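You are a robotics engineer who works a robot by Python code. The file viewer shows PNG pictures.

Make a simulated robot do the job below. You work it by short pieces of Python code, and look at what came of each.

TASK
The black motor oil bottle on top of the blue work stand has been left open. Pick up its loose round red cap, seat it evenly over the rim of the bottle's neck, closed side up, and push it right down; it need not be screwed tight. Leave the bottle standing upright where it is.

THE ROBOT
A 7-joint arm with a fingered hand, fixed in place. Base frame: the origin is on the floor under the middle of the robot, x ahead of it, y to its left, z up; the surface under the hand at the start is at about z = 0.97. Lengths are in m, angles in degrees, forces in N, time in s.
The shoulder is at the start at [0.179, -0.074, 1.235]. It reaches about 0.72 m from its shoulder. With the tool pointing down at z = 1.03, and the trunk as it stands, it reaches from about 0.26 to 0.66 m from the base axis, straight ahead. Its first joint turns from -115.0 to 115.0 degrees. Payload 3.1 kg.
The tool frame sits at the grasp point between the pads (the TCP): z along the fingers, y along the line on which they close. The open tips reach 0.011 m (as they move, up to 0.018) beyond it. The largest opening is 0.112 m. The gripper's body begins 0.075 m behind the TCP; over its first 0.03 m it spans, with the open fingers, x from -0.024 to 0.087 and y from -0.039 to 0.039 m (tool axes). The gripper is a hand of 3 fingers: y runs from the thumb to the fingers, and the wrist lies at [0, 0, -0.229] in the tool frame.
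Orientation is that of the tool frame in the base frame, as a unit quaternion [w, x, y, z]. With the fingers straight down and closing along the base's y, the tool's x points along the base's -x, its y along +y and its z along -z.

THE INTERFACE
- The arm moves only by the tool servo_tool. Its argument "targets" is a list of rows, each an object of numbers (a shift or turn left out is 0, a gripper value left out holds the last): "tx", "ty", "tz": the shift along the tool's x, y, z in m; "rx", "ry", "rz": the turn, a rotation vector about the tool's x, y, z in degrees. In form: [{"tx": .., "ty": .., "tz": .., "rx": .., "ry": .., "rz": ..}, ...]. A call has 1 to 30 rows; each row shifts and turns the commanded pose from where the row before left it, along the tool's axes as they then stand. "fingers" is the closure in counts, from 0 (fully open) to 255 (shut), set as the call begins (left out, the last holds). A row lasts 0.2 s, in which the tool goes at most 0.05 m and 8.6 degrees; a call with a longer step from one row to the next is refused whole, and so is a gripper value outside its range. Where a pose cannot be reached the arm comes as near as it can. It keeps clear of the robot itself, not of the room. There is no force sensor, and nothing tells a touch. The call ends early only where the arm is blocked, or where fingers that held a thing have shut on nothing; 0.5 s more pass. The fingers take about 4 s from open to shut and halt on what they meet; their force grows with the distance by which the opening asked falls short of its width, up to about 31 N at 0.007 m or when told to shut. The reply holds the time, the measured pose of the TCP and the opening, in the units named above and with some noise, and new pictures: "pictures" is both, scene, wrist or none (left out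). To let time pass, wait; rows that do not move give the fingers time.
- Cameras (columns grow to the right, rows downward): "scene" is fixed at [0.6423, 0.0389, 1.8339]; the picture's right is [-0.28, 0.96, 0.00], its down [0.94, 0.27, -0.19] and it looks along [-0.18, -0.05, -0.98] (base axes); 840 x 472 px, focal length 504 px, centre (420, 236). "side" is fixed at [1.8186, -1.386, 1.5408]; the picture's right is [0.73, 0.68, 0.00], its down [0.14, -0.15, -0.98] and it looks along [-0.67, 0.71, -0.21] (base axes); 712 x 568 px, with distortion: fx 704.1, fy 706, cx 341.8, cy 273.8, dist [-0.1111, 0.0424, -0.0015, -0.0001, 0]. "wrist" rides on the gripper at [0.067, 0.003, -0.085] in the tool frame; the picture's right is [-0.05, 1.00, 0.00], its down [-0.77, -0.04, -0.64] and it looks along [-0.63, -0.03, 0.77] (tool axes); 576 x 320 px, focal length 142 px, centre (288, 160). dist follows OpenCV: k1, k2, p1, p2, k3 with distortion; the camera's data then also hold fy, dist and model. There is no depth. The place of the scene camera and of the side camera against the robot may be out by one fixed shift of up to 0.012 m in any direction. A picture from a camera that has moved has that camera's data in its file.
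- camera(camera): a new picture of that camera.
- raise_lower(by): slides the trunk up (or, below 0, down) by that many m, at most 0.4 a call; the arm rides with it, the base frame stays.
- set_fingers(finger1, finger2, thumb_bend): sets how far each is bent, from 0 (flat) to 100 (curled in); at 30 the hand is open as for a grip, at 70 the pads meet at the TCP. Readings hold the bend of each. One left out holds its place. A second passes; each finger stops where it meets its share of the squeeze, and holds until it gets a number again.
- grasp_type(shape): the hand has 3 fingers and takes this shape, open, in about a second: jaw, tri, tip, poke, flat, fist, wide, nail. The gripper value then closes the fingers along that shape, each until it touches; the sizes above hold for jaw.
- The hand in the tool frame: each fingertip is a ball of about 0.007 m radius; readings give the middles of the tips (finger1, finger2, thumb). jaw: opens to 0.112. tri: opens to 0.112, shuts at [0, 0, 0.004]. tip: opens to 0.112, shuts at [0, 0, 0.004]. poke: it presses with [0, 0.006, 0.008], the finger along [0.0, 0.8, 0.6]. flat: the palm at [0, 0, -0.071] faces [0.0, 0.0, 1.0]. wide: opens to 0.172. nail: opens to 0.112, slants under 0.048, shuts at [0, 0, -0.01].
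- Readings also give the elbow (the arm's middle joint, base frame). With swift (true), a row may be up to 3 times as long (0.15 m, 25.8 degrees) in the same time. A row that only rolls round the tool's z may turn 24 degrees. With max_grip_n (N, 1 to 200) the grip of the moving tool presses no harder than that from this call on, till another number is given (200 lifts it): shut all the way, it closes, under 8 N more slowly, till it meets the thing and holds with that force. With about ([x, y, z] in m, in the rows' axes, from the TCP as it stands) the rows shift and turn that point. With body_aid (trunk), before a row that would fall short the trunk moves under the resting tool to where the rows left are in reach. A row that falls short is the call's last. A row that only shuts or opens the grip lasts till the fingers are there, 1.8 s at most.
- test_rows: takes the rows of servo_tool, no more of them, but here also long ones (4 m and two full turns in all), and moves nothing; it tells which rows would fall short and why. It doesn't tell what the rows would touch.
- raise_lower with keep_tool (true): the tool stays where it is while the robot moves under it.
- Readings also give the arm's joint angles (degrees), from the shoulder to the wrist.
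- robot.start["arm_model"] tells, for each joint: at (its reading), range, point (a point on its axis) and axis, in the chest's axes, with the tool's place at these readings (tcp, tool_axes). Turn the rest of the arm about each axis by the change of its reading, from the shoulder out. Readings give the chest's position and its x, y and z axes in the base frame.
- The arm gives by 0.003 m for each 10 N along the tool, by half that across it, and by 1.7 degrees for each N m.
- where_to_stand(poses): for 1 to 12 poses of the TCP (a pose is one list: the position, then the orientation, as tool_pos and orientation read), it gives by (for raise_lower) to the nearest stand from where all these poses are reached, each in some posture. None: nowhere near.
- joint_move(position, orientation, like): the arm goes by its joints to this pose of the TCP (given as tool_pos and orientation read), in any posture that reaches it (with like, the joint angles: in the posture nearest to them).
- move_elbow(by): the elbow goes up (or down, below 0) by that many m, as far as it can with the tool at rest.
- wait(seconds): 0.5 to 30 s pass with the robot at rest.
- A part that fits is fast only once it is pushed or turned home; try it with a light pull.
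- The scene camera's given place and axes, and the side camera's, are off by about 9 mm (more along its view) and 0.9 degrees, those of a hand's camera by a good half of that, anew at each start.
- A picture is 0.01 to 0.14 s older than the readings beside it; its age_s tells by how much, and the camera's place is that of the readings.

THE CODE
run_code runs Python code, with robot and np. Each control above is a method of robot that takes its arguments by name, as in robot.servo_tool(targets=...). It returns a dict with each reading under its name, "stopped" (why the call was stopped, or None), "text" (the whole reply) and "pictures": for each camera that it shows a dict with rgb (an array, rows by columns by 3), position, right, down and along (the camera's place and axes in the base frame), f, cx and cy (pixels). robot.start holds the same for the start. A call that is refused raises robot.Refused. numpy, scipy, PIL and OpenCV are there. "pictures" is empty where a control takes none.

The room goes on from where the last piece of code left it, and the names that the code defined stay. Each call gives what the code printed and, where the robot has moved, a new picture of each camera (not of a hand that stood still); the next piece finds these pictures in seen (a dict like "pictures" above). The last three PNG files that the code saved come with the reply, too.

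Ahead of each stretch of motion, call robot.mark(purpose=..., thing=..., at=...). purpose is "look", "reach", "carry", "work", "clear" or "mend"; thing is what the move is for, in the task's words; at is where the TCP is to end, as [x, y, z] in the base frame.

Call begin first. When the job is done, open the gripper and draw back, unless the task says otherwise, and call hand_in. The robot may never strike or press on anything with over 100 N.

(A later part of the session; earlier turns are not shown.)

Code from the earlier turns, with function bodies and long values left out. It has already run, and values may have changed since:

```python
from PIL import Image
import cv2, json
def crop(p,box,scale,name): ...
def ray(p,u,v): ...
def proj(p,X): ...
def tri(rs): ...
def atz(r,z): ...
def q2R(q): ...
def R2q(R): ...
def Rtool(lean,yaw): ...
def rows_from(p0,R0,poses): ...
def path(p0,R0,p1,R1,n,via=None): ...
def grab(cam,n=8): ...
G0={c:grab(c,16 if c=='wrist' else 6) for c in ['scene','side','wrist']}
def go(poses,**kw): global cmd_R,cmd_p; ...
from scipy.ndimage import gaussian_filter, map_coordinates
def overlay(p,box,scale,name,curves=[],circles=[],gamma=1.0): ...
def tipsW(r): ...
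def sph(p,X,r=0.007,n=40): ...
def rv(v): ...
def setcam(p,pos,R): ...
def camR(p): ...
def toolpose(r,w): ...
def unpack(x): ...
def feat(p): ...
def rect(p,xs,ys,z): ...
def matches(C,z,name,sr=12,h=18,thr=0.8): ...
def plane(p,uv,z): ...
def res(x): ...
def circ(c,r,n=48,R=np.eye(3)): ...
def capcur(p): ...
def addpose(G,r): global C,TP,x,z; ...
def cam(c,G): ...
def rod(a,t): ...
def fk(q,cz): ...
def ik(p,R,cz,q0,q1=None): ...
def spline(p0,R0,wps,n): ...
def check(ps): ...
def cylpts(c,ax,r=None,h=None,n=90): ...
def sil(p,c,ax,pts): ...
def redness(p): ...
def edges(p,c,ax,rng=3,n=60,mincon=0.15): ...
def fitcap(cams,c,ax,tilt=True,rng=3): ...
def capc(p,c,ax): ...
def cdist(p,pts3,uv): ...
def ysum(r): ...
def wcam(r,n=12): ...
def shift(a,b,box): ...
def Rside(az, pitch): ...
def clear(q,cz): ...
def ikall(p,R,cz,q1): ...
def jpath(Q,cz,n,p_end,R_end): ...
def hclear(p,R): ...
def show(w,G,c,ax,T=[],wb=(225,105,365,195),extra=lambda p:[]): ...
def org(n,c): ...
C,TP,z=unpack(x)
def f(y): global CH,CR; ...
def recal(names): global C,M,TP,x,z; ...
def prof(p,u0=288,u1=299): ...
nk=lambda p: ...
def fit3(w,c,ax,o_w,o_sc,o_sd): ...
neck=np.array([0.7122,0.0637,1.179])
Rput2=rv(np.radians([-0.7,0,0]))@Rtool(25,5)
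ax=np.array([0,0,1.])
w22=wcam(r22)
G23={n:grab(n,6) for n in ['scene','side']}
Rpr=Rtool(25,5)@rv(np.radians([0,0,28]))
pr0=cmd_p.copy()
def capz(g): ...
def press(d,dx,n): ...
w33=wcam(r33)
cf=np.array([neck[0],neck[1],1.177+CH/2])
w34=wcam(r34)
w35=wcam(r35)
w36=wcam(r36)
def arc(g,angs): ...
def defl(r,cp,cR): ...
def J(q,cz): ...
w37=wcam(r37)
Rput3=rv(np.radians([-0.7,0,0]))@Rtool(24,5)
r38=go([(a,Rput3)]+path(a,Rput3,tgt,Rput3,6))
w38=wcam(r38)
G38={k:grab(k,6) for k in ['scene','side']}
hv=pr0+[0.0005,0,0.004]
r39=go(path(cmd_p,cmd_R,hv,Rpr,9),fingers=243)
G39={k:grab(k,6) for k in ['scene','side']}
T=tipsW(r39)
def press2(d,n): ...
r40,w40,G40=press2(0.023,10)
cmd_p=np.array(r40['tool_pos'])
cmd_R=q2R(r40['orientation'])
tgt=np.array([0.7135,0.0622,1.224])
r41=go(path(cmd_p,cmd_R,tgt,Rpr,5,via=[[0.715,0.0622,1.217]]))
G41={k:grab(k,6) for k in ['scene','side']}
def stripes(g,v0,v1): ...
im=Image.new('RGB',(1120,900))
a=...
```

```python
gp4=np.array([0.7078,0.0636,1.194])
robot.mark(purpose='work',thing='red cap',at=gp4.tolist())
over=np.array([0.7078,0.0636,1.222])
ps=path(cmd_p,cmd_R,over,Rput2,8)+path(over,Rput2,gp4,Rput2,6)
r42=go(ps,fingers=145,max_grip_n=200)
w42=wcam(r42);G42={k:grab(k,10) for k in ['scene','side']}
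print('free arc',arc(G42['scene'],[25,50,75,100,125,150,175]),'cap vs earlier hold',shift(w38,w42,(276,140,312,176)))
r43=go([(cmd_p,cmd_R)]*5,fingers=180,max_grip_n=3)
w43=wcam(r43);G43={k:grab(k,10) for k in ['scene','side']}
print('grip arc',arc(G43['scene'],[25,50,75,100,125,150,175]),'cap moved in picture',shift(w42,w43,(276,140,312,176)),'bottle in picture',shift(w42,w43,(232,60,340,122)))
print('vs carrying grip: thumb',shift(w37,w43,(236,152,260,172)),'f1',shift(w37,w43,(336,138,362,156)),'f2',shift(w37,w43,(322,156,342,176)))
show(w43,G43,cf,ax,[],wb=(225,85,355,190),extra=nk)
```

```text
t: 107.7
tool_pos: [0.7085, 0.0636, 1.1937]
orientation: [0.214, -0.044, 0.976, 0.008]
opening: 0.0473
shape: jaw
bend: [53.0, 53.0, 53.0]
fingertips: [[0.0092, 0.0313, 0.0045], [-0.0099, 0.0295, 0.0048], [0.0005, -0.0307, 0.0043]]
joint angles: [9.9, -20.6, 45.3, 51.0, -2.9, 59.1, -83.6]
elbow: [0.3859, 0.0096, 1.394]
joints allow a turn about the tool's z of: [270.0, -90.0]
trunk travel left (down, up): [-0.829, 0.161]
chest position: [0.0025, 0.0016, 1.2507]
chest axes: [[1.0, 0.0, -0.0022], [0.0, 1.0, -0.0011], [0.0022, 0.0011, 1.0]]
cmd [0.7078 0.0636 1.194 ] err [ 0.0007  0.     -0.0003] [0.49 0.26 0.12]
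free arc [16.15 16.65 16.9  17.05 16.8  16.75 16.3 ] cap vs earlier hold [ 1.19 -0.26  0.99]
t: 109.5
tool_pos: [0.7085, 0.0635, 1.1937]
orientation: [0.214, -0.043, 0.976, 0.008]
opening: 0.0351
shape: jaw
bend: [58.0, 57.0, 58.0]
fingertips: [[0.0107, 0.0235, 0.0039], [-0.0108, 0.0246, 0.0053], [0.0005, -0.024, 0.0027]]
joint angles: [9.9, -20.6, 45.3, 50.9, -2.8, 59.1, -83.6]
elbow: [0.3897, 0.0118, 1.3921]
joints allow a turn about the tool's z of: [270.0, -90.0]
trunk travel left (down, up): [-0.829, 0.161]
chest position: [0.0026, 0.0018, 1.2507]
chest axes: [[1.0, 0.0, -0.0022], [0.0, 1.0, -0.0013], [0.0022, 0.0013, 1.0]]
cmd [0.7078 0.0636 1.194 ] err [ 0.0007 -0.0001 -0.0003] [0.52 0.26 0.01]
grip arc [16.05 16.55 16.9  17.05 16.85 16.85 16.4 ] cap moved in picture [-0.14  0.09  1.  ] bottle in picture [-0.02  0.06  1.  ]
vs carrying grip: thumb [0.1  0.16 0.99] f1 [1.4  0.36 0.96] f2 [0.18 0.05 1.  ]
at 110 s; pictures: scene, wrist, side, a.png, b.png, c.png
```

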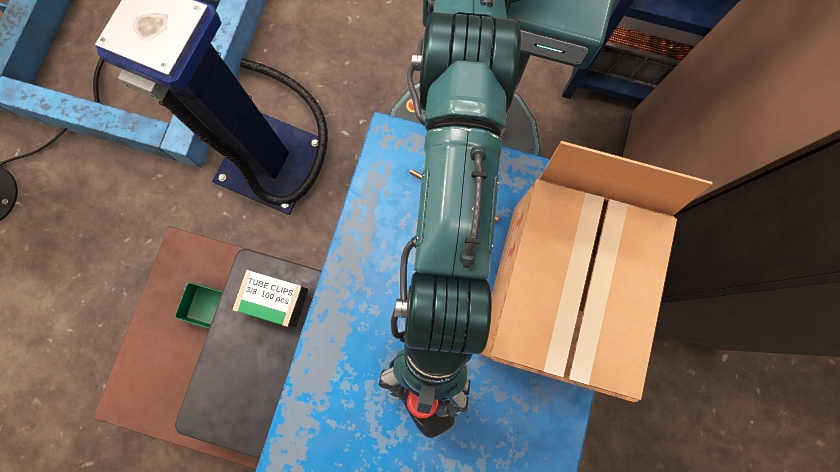

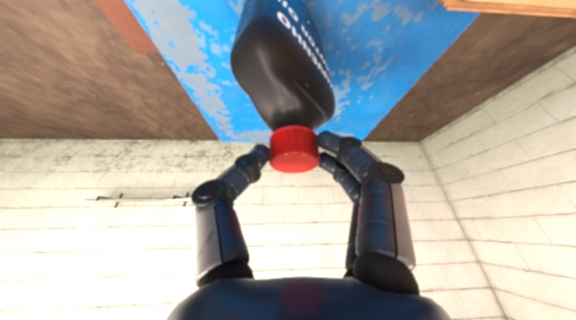

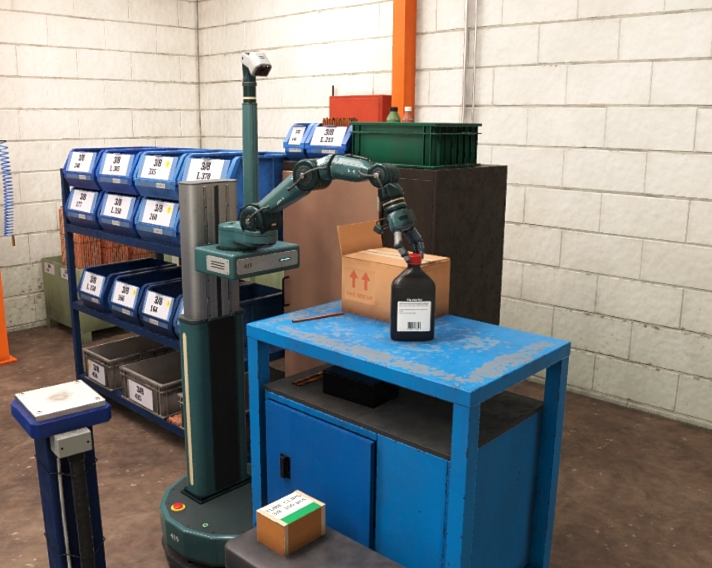

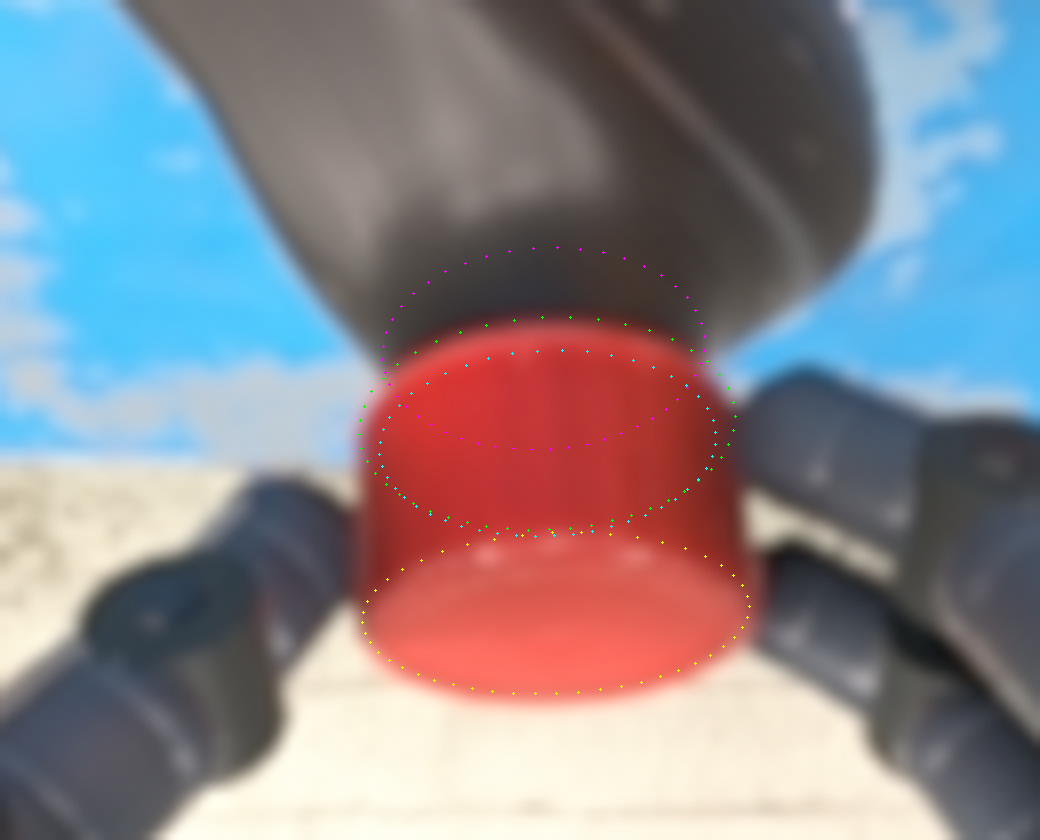

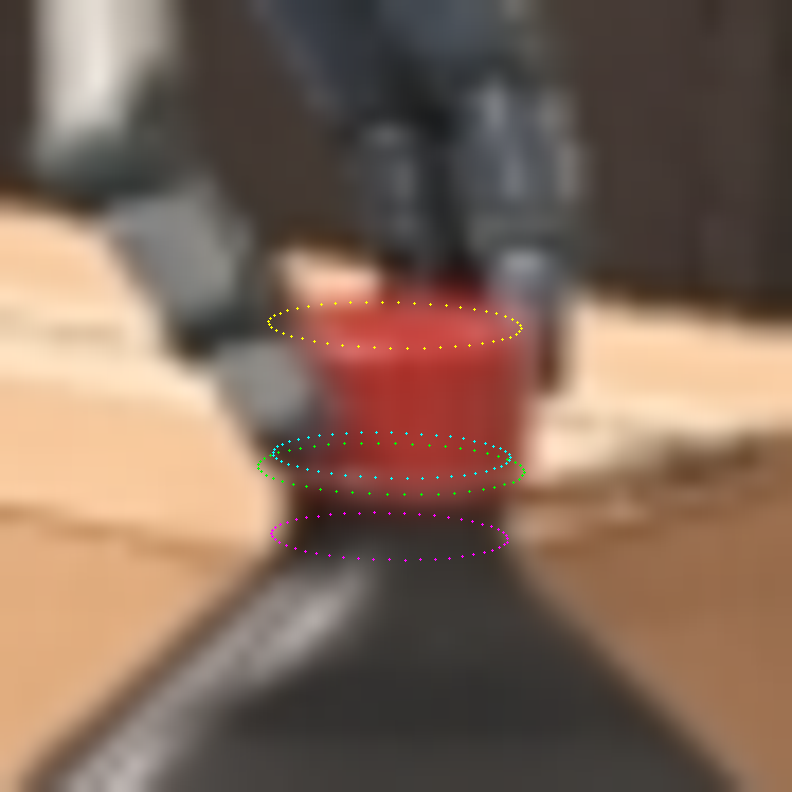

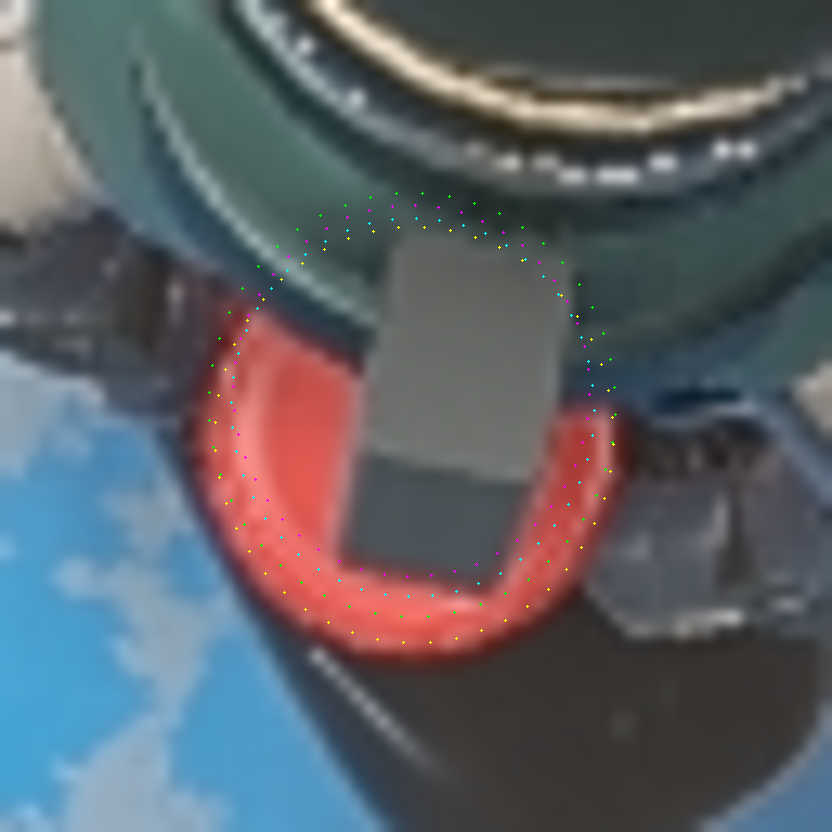

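```python
r44=go([(cmd_p,cmd_R)]*3,fingers=186,max_grip_n=3)
w44=wcam(r44);G44={k:grab(k,10) for k in ['scene','side']}
print('cap moved',shift(w43,w44,(276,140,312,176)),'bottle',shift(w43,w44,(232,60,340,122)),'thumb',shift(w43,w44,(236,152,260,172)),'f1',shift(w43,w44,(336,138,362,156)))
def cmp(w,G):
    print('side: hand',shift(G44['side'],G['side'],(380,195,420,232)),'cap',shift(G44['side'],G['side'],(412,259,423,268)),'rim row',round(capz(G['side']),3),'bottle',shift(G44['side'],G['side'],(388,272,440,300)))
    print('wrist: cap',shift(w44,w,(276,140,312,176)),'bottle',shift(w44,w,(232,60,340,120)))
cmp(w44,G44)
tgt=cmd_p+[0,0,0.0012]
robot.mark(purpose='work',thing='red cap',at=tgt.tolist())
r45=go(path(cmd_p,cmd_R,tgt,Rput2,2))
w45=wcam(r45);G45={k:grab(k,10) for k in ['scene','side']};cmp(w45,G45)
```

```text
t: 110.3
tool_pos: [0.7085, 0.0635, 1.1937]
orientation: [0.214, -0.043, 0.976, 0.008]
opening: 0.0351
shape: jaw
bend: [58.0, 57.0, 58.0]
fingertips: [[0.0107, 0.0235, 0.0039], [-0.0108, 0.0246, 0.0053], [0.0005, -0.024, 0.0027]]
joint angles: [9.9, -20.6, 45.3, 50.9, -2.8, 59.1, -83.6]
elbow: [0.384, 0.0103, 1.3935]
joints allow a turn about the tool's z of: [270.0, -90.0]
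trunk travel left (down, up): [-0.829, 0.161]
chest position: [0.0026, 0.0018, 1.2507]
chest axes: [[1.0, 0.0, -0.0022], [0.0, 1.0, -0.0013], [0.0022, 0.0013, 1.0]]
cmd [0.7078 0.0636 1.194 ] err [ 0.0007 -0.0001 -0.0003] [0.52 0.26 0.01]
cap moved [0.16 0.07 1.  ] bottle [ 0.03 -0.02  1.  ] thumb [-0.01 -0.04  1.  ] f1 [0.04 0.2  1.  ]
side: hand [0.02 0.   1.  ] cap [0.01 0.08 1.  ] rim row 264.657 bottle [-0.02 -0.01  1.  ]
wrist: cap [0.03 0.   1.  ] bottle [0. 0. 1.]
t: 111.1
tool_pos: [0.7087, 0.0633, 1.1942]
orientation: [0.213, -0.043, 0.976, 0.008]
opening: 0.0351
shape: jaw
bend: [58.0, 57.0, 58.0]
fingertips: [[0.0107, 0.0235, 0.0039], [-0.0108, 0.0246, 0.0053], [0.0005, -0.024, 0.0027]]
joint angles: [9.9, -20.4, 45.3, 50.7, -2.8, 59.4, -83.7]
elbow: [0.3858, 0.0117, 1.3941]
joints allow a turn about the tool's z of: [270.0, -90.0]
trunk travel left (down, up): [-0.829, 0.161]
chest position: [0.0029, 0.0019, 1.2506]
chest axes: [[1.0, 0.0, -0.0025], [0.0, 1.0, -0.0013], [0.0025, 0.0013, 1.0]]
cmd [0.7078 0.0636 1.1952] err [ 0.0009 -0.0003 -0.001 ] [0.51 0.37 0.01]
side: hand [-0.06 -0.12  0.97] cap [0.03 0.08 1.  ] rim row 264.656 bottle [-0.03 -0.01  1.  ]
wrist: cap [-0.54 -0.39  0.99] bottle [ 0.18 -0.34  1.  ]
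at 111 s; pictures: scene, wrist, side
```

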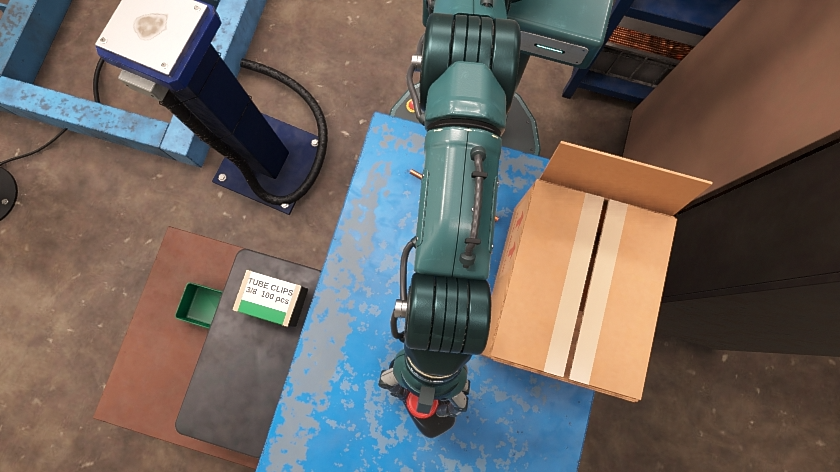

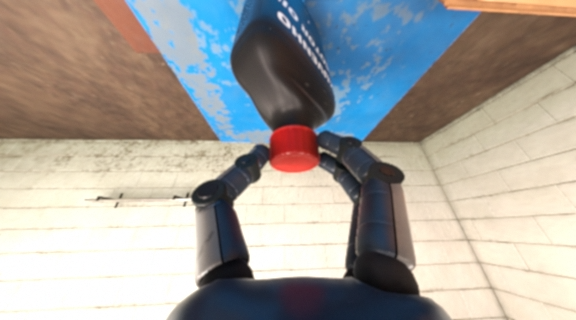

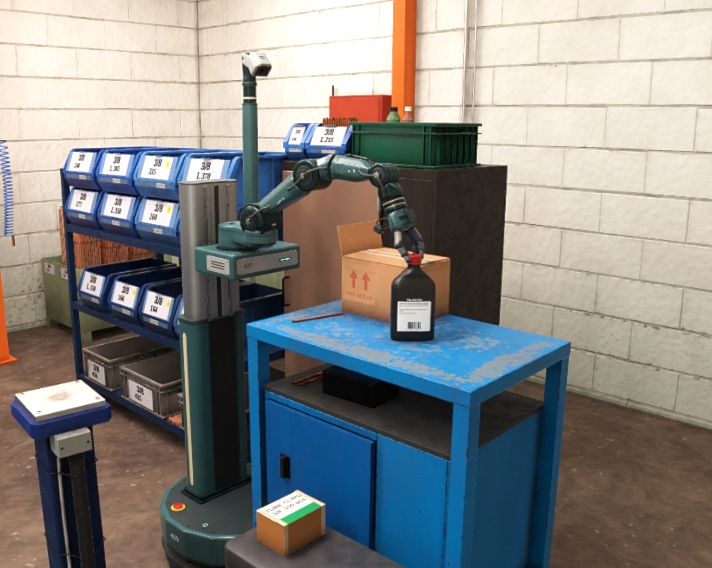

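```python
def ecc(a,b,box,mode=cv2.MOTION_EUCLIDEAN):
    A=(a['avg'][...,0]-a['avg'][...,1]).astype(np.float32);B=(b['avg'][...,0]-b['avg'][...,1]).astype(np.float32)
    A=A[box[1]:box[3],box[0]:box[2]].copy();W=np.array([[1,0,box[0]],[0,1,box[1]]],np.float32)
    cc,W=cv2.findTransformECC(A,B,W,mode,(3,200,1e-7),None,1)
    m=np.array([(box[2]-box[0])/2,(box[3]-box[1])/2,1]);d=W@m-m[:2]-box[:2]
    return np.round([d[0],d[1],np.degrees(np.arctan2(W[1,0],W[0,0])),cc],3)
w45b=wcam(r45)
for n,a,b in [('42-43',w42,w43),('43-44',w43,w44),('44-45',w44,w45),('45-45b',w45,w45b),('33-34',w33,w34),('34-35',w34,w35),('35-36',w35,w36)]:
    print(n,'cap',ecc(a,b,(264,120,326,182)),'rim',ecc(a,b,(272,118,318,140)),'top',ecc(a,b,(268,156,322,182)),'bottle',ecc(a,b,(222,20,345,118)))
for n,g in [('42',G42),('43',G43),('44',G44),('45',G45)]: print(n,arc(g['scene'],[25,50,75,100,125,150,175]))
im=Image.new('RGB',(1200,1200))
im.paste(overlay(w44,(244,100,344,200),6,None,gamma=.7),(0,0));im.paste(overlay(w45,(244,100,344,200),6,None,gamma=.7),(600,0))
d=dict(avg=128+3*(w45['avg']-w44['avg']));im.paste(overlay(d,(220,70,370,220),4,None),(0,600))
d=dict(avg=128+3*(G45['scene']['avg']-G44['scene']['avg']));im.paste(overlay(d,(385,370,460,445),8,None),(600,600));im.save('a.png')
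```

```text
42-43 cap [-0.028 -0.023 -0.239  0.995] rim [-0.436  0.038 -0.806  0.998] top [ 0.3   -0.008 -0.248  0.999] bottle [ 0.064  0.123 -0.029  1.   ]
43-44 cap [ 0.033  0.03  -0.067  1.   ] rim [ 0.092 -0.01  -0.014  1.   ] top [ 0.061  0.045 -0.167  1.   ] bottle [ 0.043  0.009 -0.008  1.   ]
44-45 cap [-0.099 -0.451  0.336  0.999] rim [-0.078 -0.495  0.157  1.   ] top [-0.194 -0.472  0.48   0.999] bottle [ 0.135 -0.193 -0.009  1.   ]
45-45b cap [ 0.005 -0.002 -0.005  1.   ] rim [ 0.011 -0.003  0.003  1.   ] top [ 0.014 -0.001 -0.05   1.   ] bottle [ 0.001 -0.002 -0.001  1.   ]
33-34 cap [ 0.427 -6.352  2.559  0.979] rim [ 0.429 -6.929  0.083  0.991] top [ 0.564 -6.204  0.161  0.995] bottle [ 1.122 -3.717 -0.426  0.99 ]
34-35 cap [ 0.089 -0.06   0.06   0.999] rim [ 0.072 -0.158  0.045  1.   ] top [ 0.072 -0.051 -0.26   0.998] bottle [ 0.24  -0.021 -0.005  1.   ]
35-36 cap [-0.335 -0.392 -0.468  0.99 ] rim [-1.185 -0.563 -2.904  0.994] top [-0.355 -0.044  0.533  1.   ] bottle [-0.174 -2.411 -0.343  0.996]
42 [16.15 16.65 16.9  17.05 16.8  16.75 16.3 ]
43 [16.05 16.55 16.9  17.05 16.85 16.85 16.4 ]
44 [16.05 16.55 16.9  17.   16.85 16.8  16.4 ]
45 [15.9  16.55 16.95 17.15 17.   17.05 16.45]
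at 111 s; pictures: a.png
```

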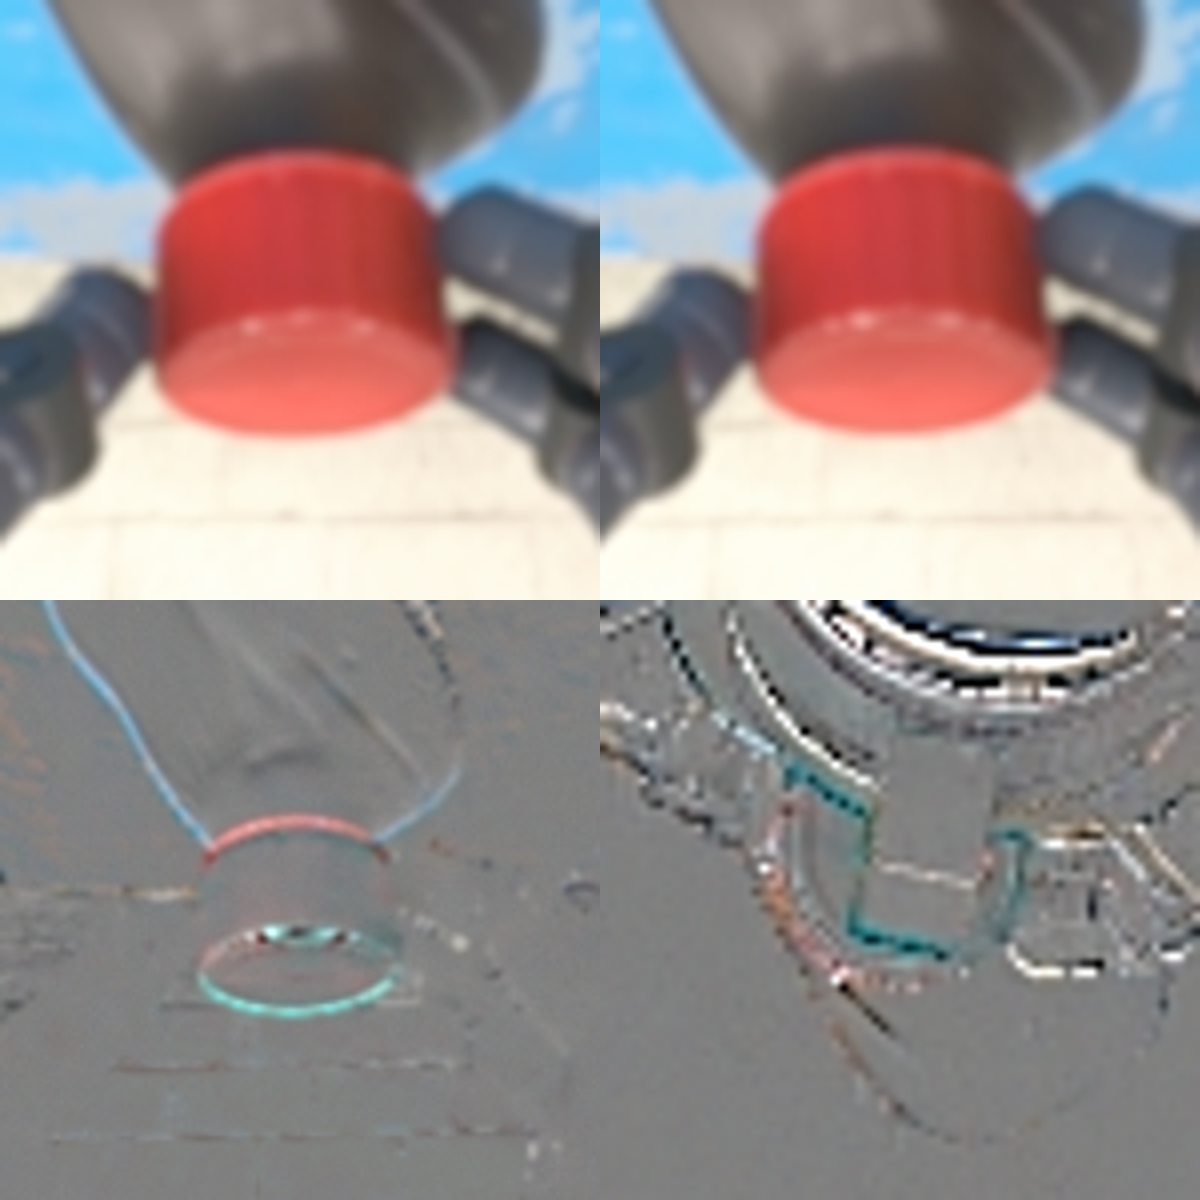

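```python
r46=go([(cmd_p,cmd_R)]*2,fingers=193,max_grip_n=4.5)
w46=wcam(r46)
print('cap',ecc(w45,w46,(264,120,326,182)),'bottle',ecc(w45,w46,(222,20,345,118)),'thumb',shift(w45,w46,(236,152,260,172)),'f1',shift(w45,w46,(336,138,362,156)))
tgt=cmd_p+[0,0,0.0009]
r47=go(path(cmd_p,cmd_R,tgt,Rput2,2))
w47=wcam(r47);G47={k:grab(k,10) for k in ['scene','side']};cmp(w47,G47)
print('cap',ecc(w46,w47,(264,120,326,182)),'bottle',ecc(w46,w47,(222,20,345,118)),'thumb',shift(w46,w47,(236,152,260,172)),'f1',shift(w46,w47,(336,138,362,156)))
print(arc(G47['scene'],[25,50,75,100,125,150,175]))
im=Image.new('RGB',(1200,1200))
im.paste(overlay(dict(avg=128+3*(w46['avg']-w45['avg'])),(220,70,370,220),4,None),(0,0))
im.paste(overlay(dict(avg=128+3*(w47['avg']-w46['avg'])),(220,70,370,220),4,None),(600,0))
im.paste(overlay(dict(avg=128+3*(G47['side']['avg']-G45['side']['avg'])),(375,215,450,290),8,None),(0,600))
im.paste(overlay(dict(avg=128+3*(G47['scene']['avg']-G45['scene']['avg'])),(385,370,460,445),8,None),(600,600));im.save('a.png')
```

```text
t: 112.3
tool_pos: [0.7083, 0.0646, 1.1931]
orientation: [0.213, -0.043, 0.976, 0.008]
opening: 0.0346
shape: jaw
bend: [58.0, 57.0, 58.0]
fingertips: [[0.009, 0.0236, 0.0036], [-0.01, 0.0242, 0.0059], [0.0005, -0.024, 0.0027]]
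joint angles: [9.8, -20.4, 45.3, 50.7, -2.9, 59.4, -83.6]
elbow: [0.3877, 0.0124, 1.3917]
joints allow a turn about the tool's z of: [270.0, -90.0]
trunk travel left (down, up): [-0.829, 0.161]
chest position: [0.0029, 0.0016, 1.2506]
chest axes: [[1.0, 0.0, -0.0025], [0.0, 1.0, -0.0011], [0.0025, 0.0011, 1.0]]
cmd [0.7078 0.0636 1.1952] err [ 0.0005  0.001  -0.0021] [0.51 0.37 0.01]
cap [-0.457 -0.131  0.251  0.999] bottle [-0.327 -0.034 -0.054  1.   ] thumb [ 0.03 -0.02  1.  ] f1 [-0.8   0.24  0.97]
t: 112.9
tool_pos: [0.7094, 0.0637, 1.1948]
orientation: [0.214, -0.043, 0.976, 0.008]
opening: 0.0346
shape: jaw
bend: [58.0, 57.0, 58.0]
fingertips: [[0.009, 0.0236, 0.0036], [-0.0102, 0.024, 0.004], [0.0005, -0.024, 0.0027]]
joint angles: [9.8, -20.5, 45.1, 50.7, -2.9, 59.5, -83.6]
elbow: [0.3829, 0.01, 1.3941]
joints allow a turn about the tool's z of: [270.0, -90.0]
trunk travel left (down, up): [-0.829, 0.161]
chest position: [0.0027, 0.0016, 1.2507]
chest axes: [[1.0, 0.0, -0.0023], [0.0, 1.0, -0.0011], [0.0023, 0.0011, 1.0]]
cmd [0.7078 0.0636 1.1961] err [ 0.0016  0.0001 -0.0013] [0.52 0.26 0.01]
side: hand [ 0.03 -0.97  0.98] cap [-0.27 -0.43  0.95] rim row 263.677 bottle [-0.02 -0.01  1.  ]
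wrist: cap [-0.67 -0.08  1.  ] bottle [-0.51 -1.49  0.98]
cap [ 0.102  0.525 -0.49   0.996] bottle [ 0.258 -0.638 -0.104  0.999] thumb [ 0.02 -0.04  1.  ] f1 [0.07 0.17 0.99]
[16.1  16.65 16.8  16.85 16.5  16.5  16.2 ]
at 113 s; pictures: scene, wrist, side, a.png
```

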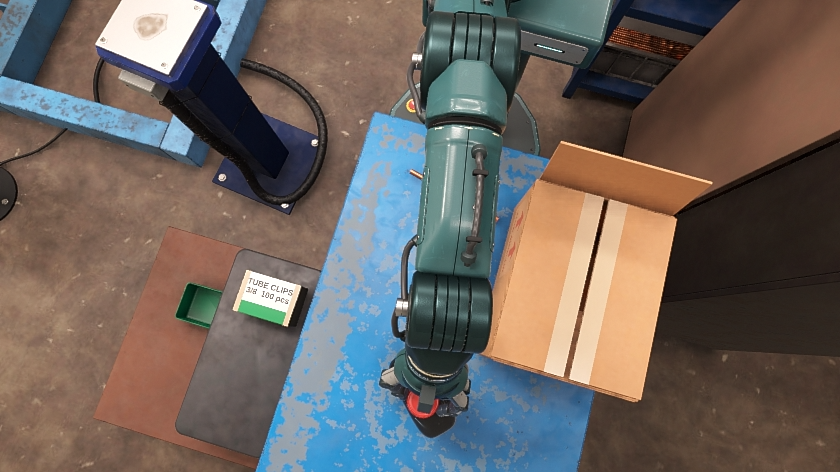

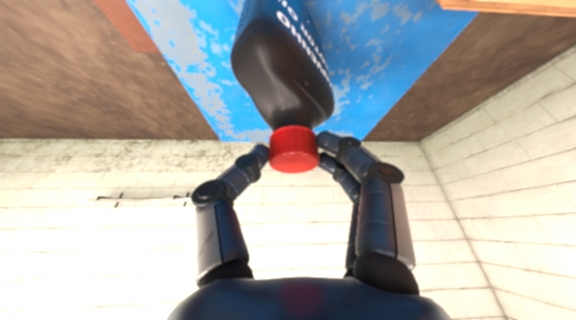

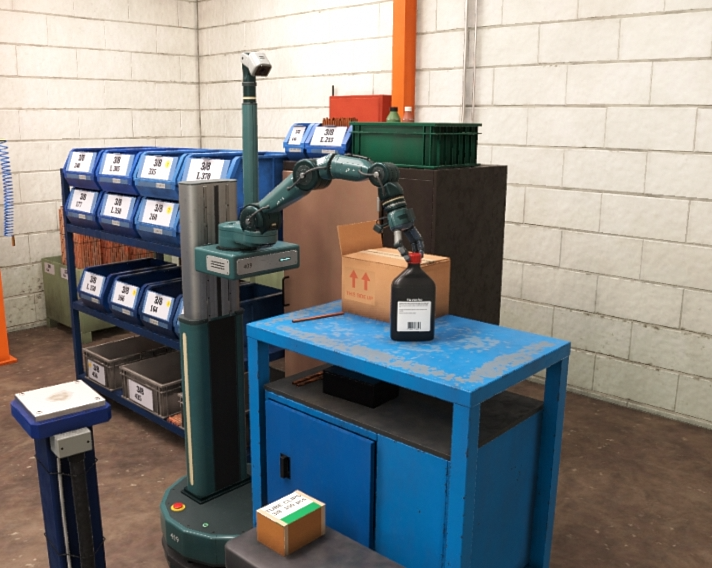

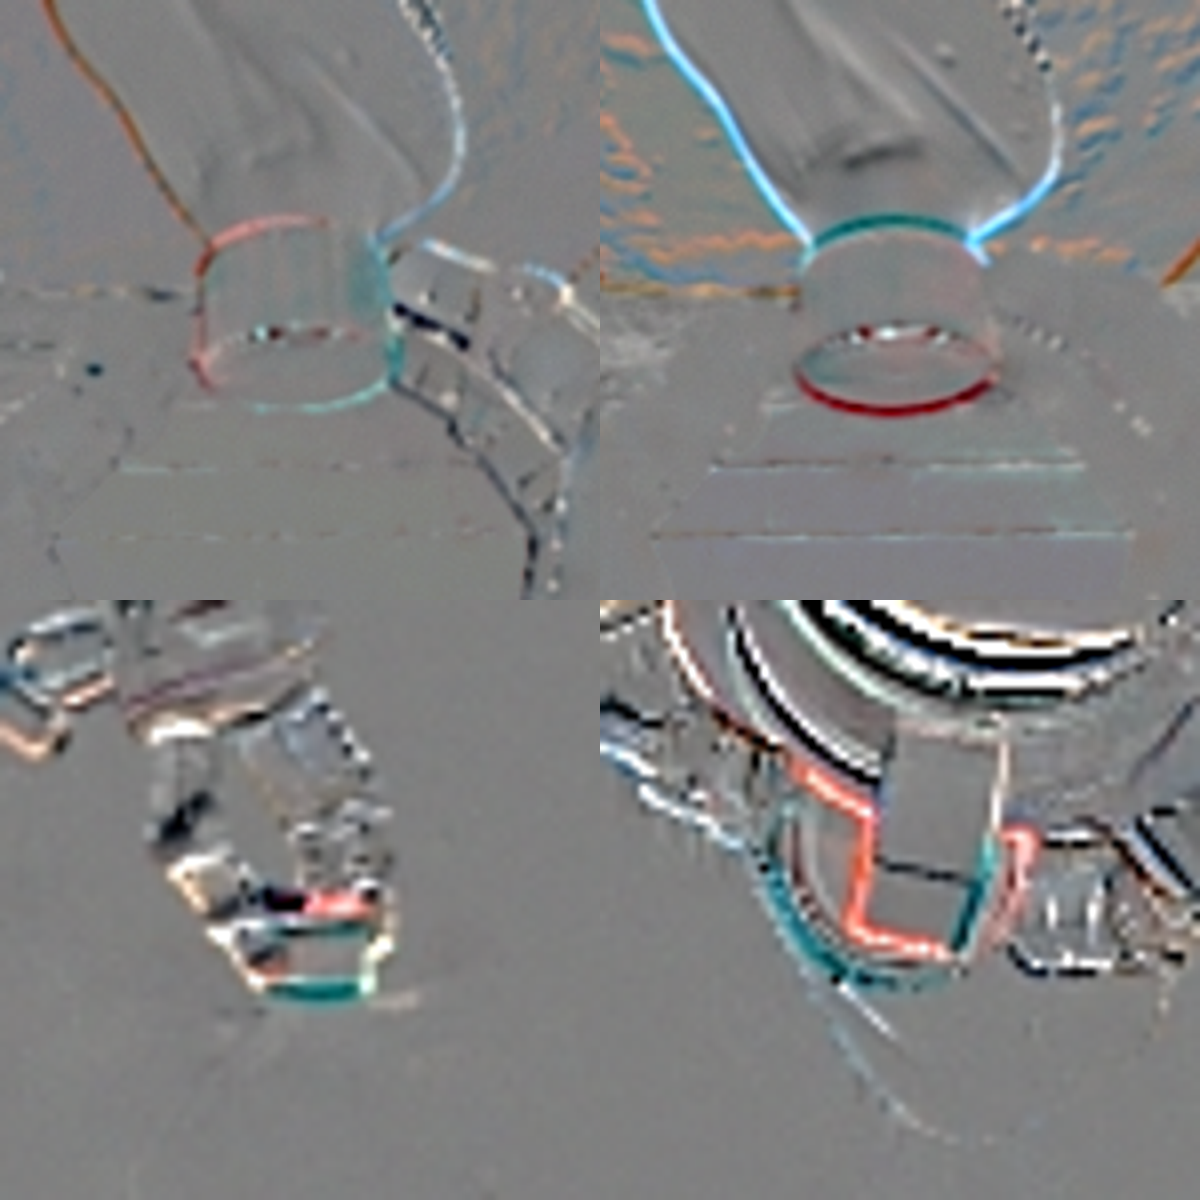

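```python
seat=gp4.copy()   # commanded pose at which the gripped cap was at its stop
hi=seat+[0,0,0.012];a=seat+[0,0,0.0042]
robot.mark(purpose='mend',thing='red cap',at=(seat-[0,0,0.004]).tolist())
r48=go(path(cmd_p,cmd_R,hi,Rput2,3)+[(hi,Rput2)]+path(hi,Rput2,a,Rput2,3))
log=[]
def meas(r):
    w=wcam(r,8);G={k:grab(k,6) for k in ['scene','side']};log.append((cmd_p.copy(),r,w,G))
    print('cmd %+.1f'%((cmd_p[2]-seat[2])*1e3),'tcp',r['tool_pos'],'tilt',r['chest axes'][0][2],'rim row %.2f'%capz(G['side']),'in hand',ecc(w47,w,(264,120,326,182))[:3],'arc',arc(G['scene'],[25,100,175]),r['opening'])
    return w,G
w48,G48=meas(r48)
show(w48,G48,cf+[0,0,0.004],ax,[],wb=(225,85,355,190),extra=nk)
```

```text
t: 114.6
tool_pos: [0.7081, 0.0639, 1.1979]
orientation: [0.213, -0.043, 0.976, 0.008]
opening: 0.0346
shape: jaw
bend: [58.0, 57.0, 58.0]
fingertips: [[0.009, 0.0236, 0.0036], [-0.0102, 0.024, 0.004], [0.0005, -0.024, 0.0027]]
joint angles: [9.6, -20.2, 45.0, 50.4, -2.8, 60.0, -83.7]
elbow: [0.3838, 0.0125, 1.3947]
joints allow a turn about the tool's z of: [270.0, -90.0]
trunk travel left (down, up): [-0.829, 0.161]
chest position: [0.0026, 0.0016, 1.2507]
chest axes: [[1.0, 0.0, -0.0022], [0.0, 1.0, -0.0011], [0.0022, 0.0011, 1.0]]
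cmd [0.7078 0.0636 1.1982] err [ 0.0003  0.0003 -0.0003] [0.51 0.37 0.01]
cmd +4.2 tcp [0.7081, 0.0639, 1.1979] tilt -0.0022 rim row 262.76 in hand [ 0.016 -0.068 -0.062] arc [16.   16.95 16.5 ] 0.0346
at 115 s; pictures: scene, wrist, side, a.png, b.png, c.png
```

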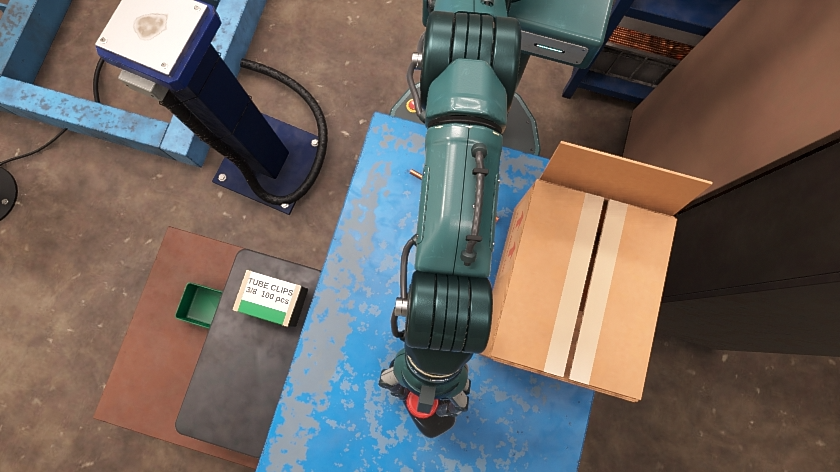

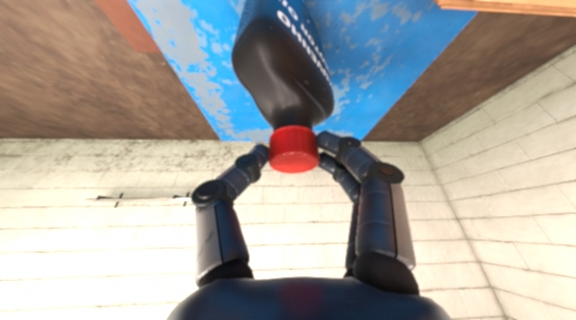

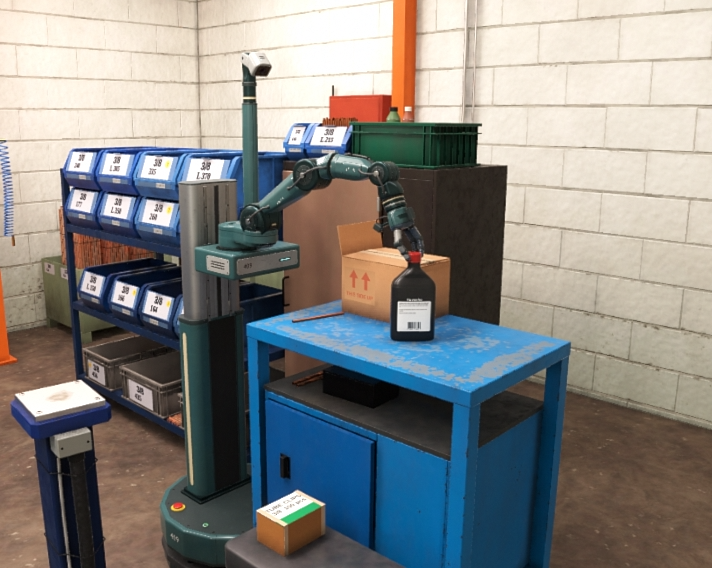

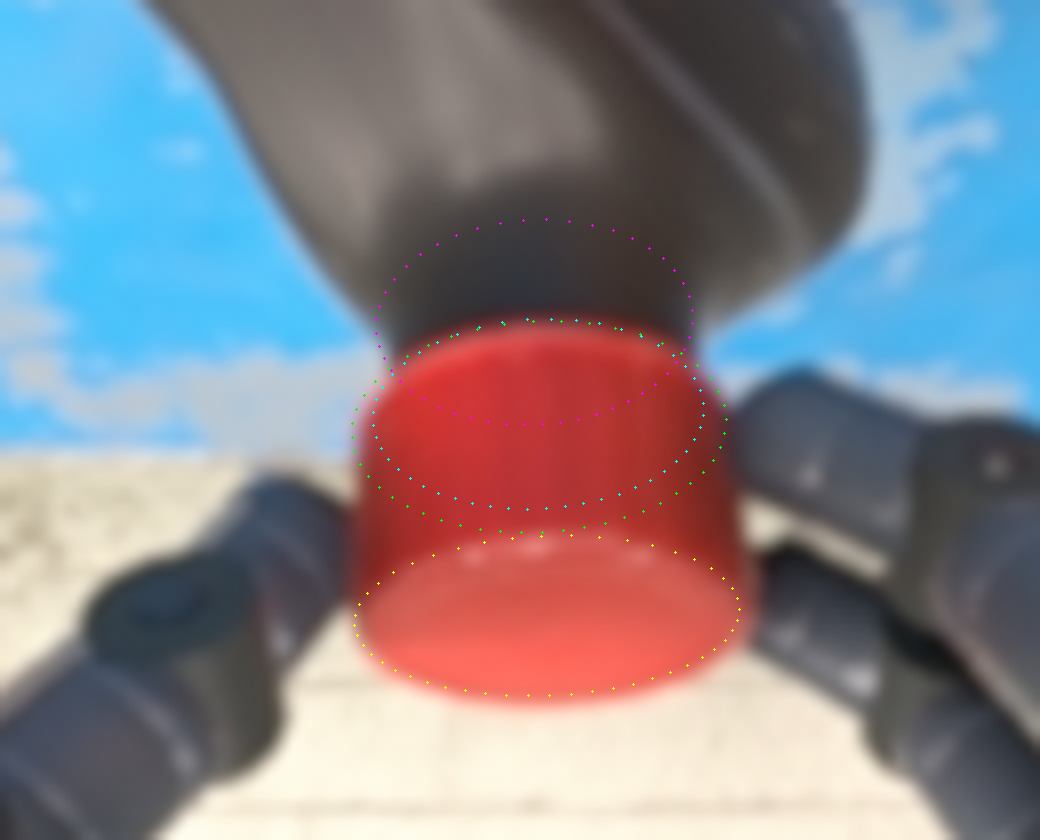

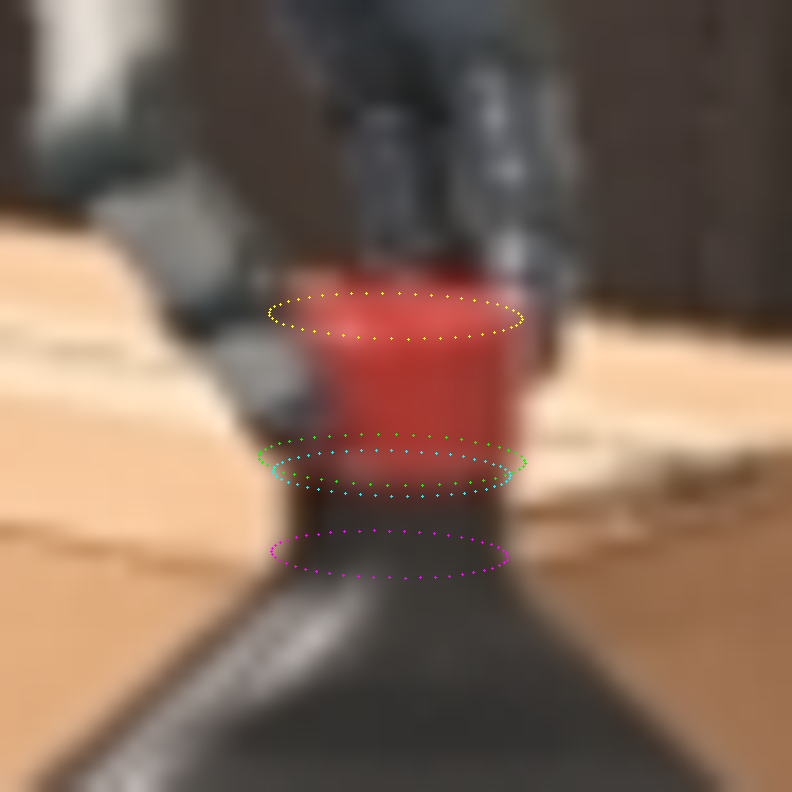

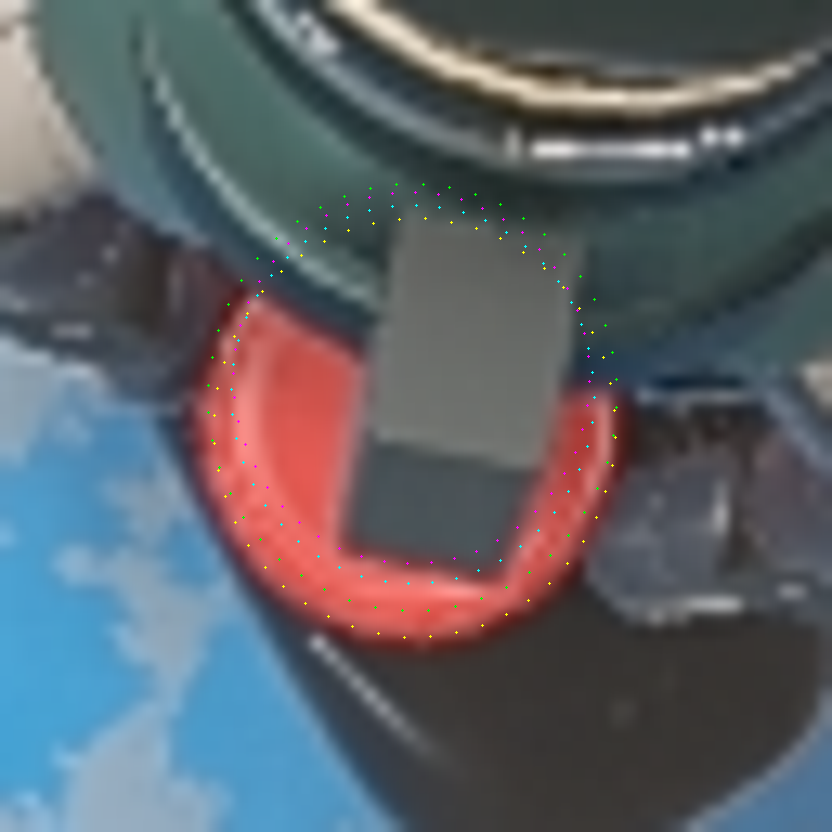

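```python
import io,contextlib
robot.mark(purpose='work',thing='red cap',at=(seat+[0.0006,0,-0.003]).tolist())
for d in [3.0,2.0,1.0,0.0,-1.2,-3.0]:
    with contextlib.redirect_stdout(io.StringIO()): r=go([(seat+[0.0006,0,d*1e-3],Rput2)])
    w,G=meas(r)
    if r['stopped']: print(r['stopped']);break
show(w,G,cf,ax,[],wb=(225,85,355,190),extra=nk)
for (c0,ra,wa,Ga),(c1,rb,wb,Gb) in zip(log[:-1],log[1:]):
    print('hand',shift(log[0][3]['side'],Gb['side'],(380,195,420,232)),'bottle in wrist',ecc(wa,wb,(222,20,345,118))[:2],'bottle scene',shift(G42['scene'],Gb['scene'],(412,422,448,442)))
```

```text
cmd +3.0 tcp [0.708, 0.0636, 1.1972] tilt -0.0022 rim row 263.32 in hand [ 0.032 -0.096  0.109] arc [15.75 16.85 16.6 ] 0.0346
cmd +2.0 tcp [0.7093, 0.0626, 1.1959] tilt -0.0022 rim row 263.46 in hand [ 0.032 -0.042  0.358] arc [15.5  16.75 16.85] 0.0346
cmd +1.0 tcp [0.7094, 0.0637, 1.1944] tilt -0.0023 rim row 264.05 in hand [-0.015  0.054  0.022] arc [16.1 17.7 16.5] 0.0346
cmd +0.0 tcp [0.7098, 0.0634, 1.193] tilt -0.0021 rim row 264.44 in hand [-0.04  -0.162  0.329] arc [16.05 17.4  16.5 ] 0.0346
cmd -1.2 tcp [0.7097, 0.0634, 1.1931] tilt -0.0021 rim row 264.66 in hand [-0.023 -0.163  0.391] arc [15.95 17.15 16.45] 0.0346
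cmd -3.0 tcp [0.7098, 0.0636, 1.1914] tilt -0.0018 rim row 264.65 in hand [ 0.16   0.568 -0.108] arc [16.05 17.05 16.45] 0.0346
hand [0.27 0.26 0.95] bottle in wrist [0.017 0.276] bottle scene [-0.    0.03  1.  ]
hand [-0.36  0.54  0.9 ] bottle in wrist [0.089 0.315] bottle scene [-0.    0.03  1.  ]
hand [0.55 0.95 0.94] bottle in wrist [-0.938 -0.306] bottle scene [0.   0.03 1.  ]
hand [-0.03  1.7   0.92] bottle in wrist [-0.268  1.021] bottle scene [-0.01  0.03  1.  ]
hand [0.24 1.95 0.94] bottle in wrist [0.036 0.021] bottle scene [-0.06  0.07  0.99]
hand [0.28 2.09 0.95] bottle in wrist [-0.094  0.329] bottle scene [-0.02  0.04  1.  ]
at 117 s; pictures: scene, wrist, side, a.png, b.png, c.png
```

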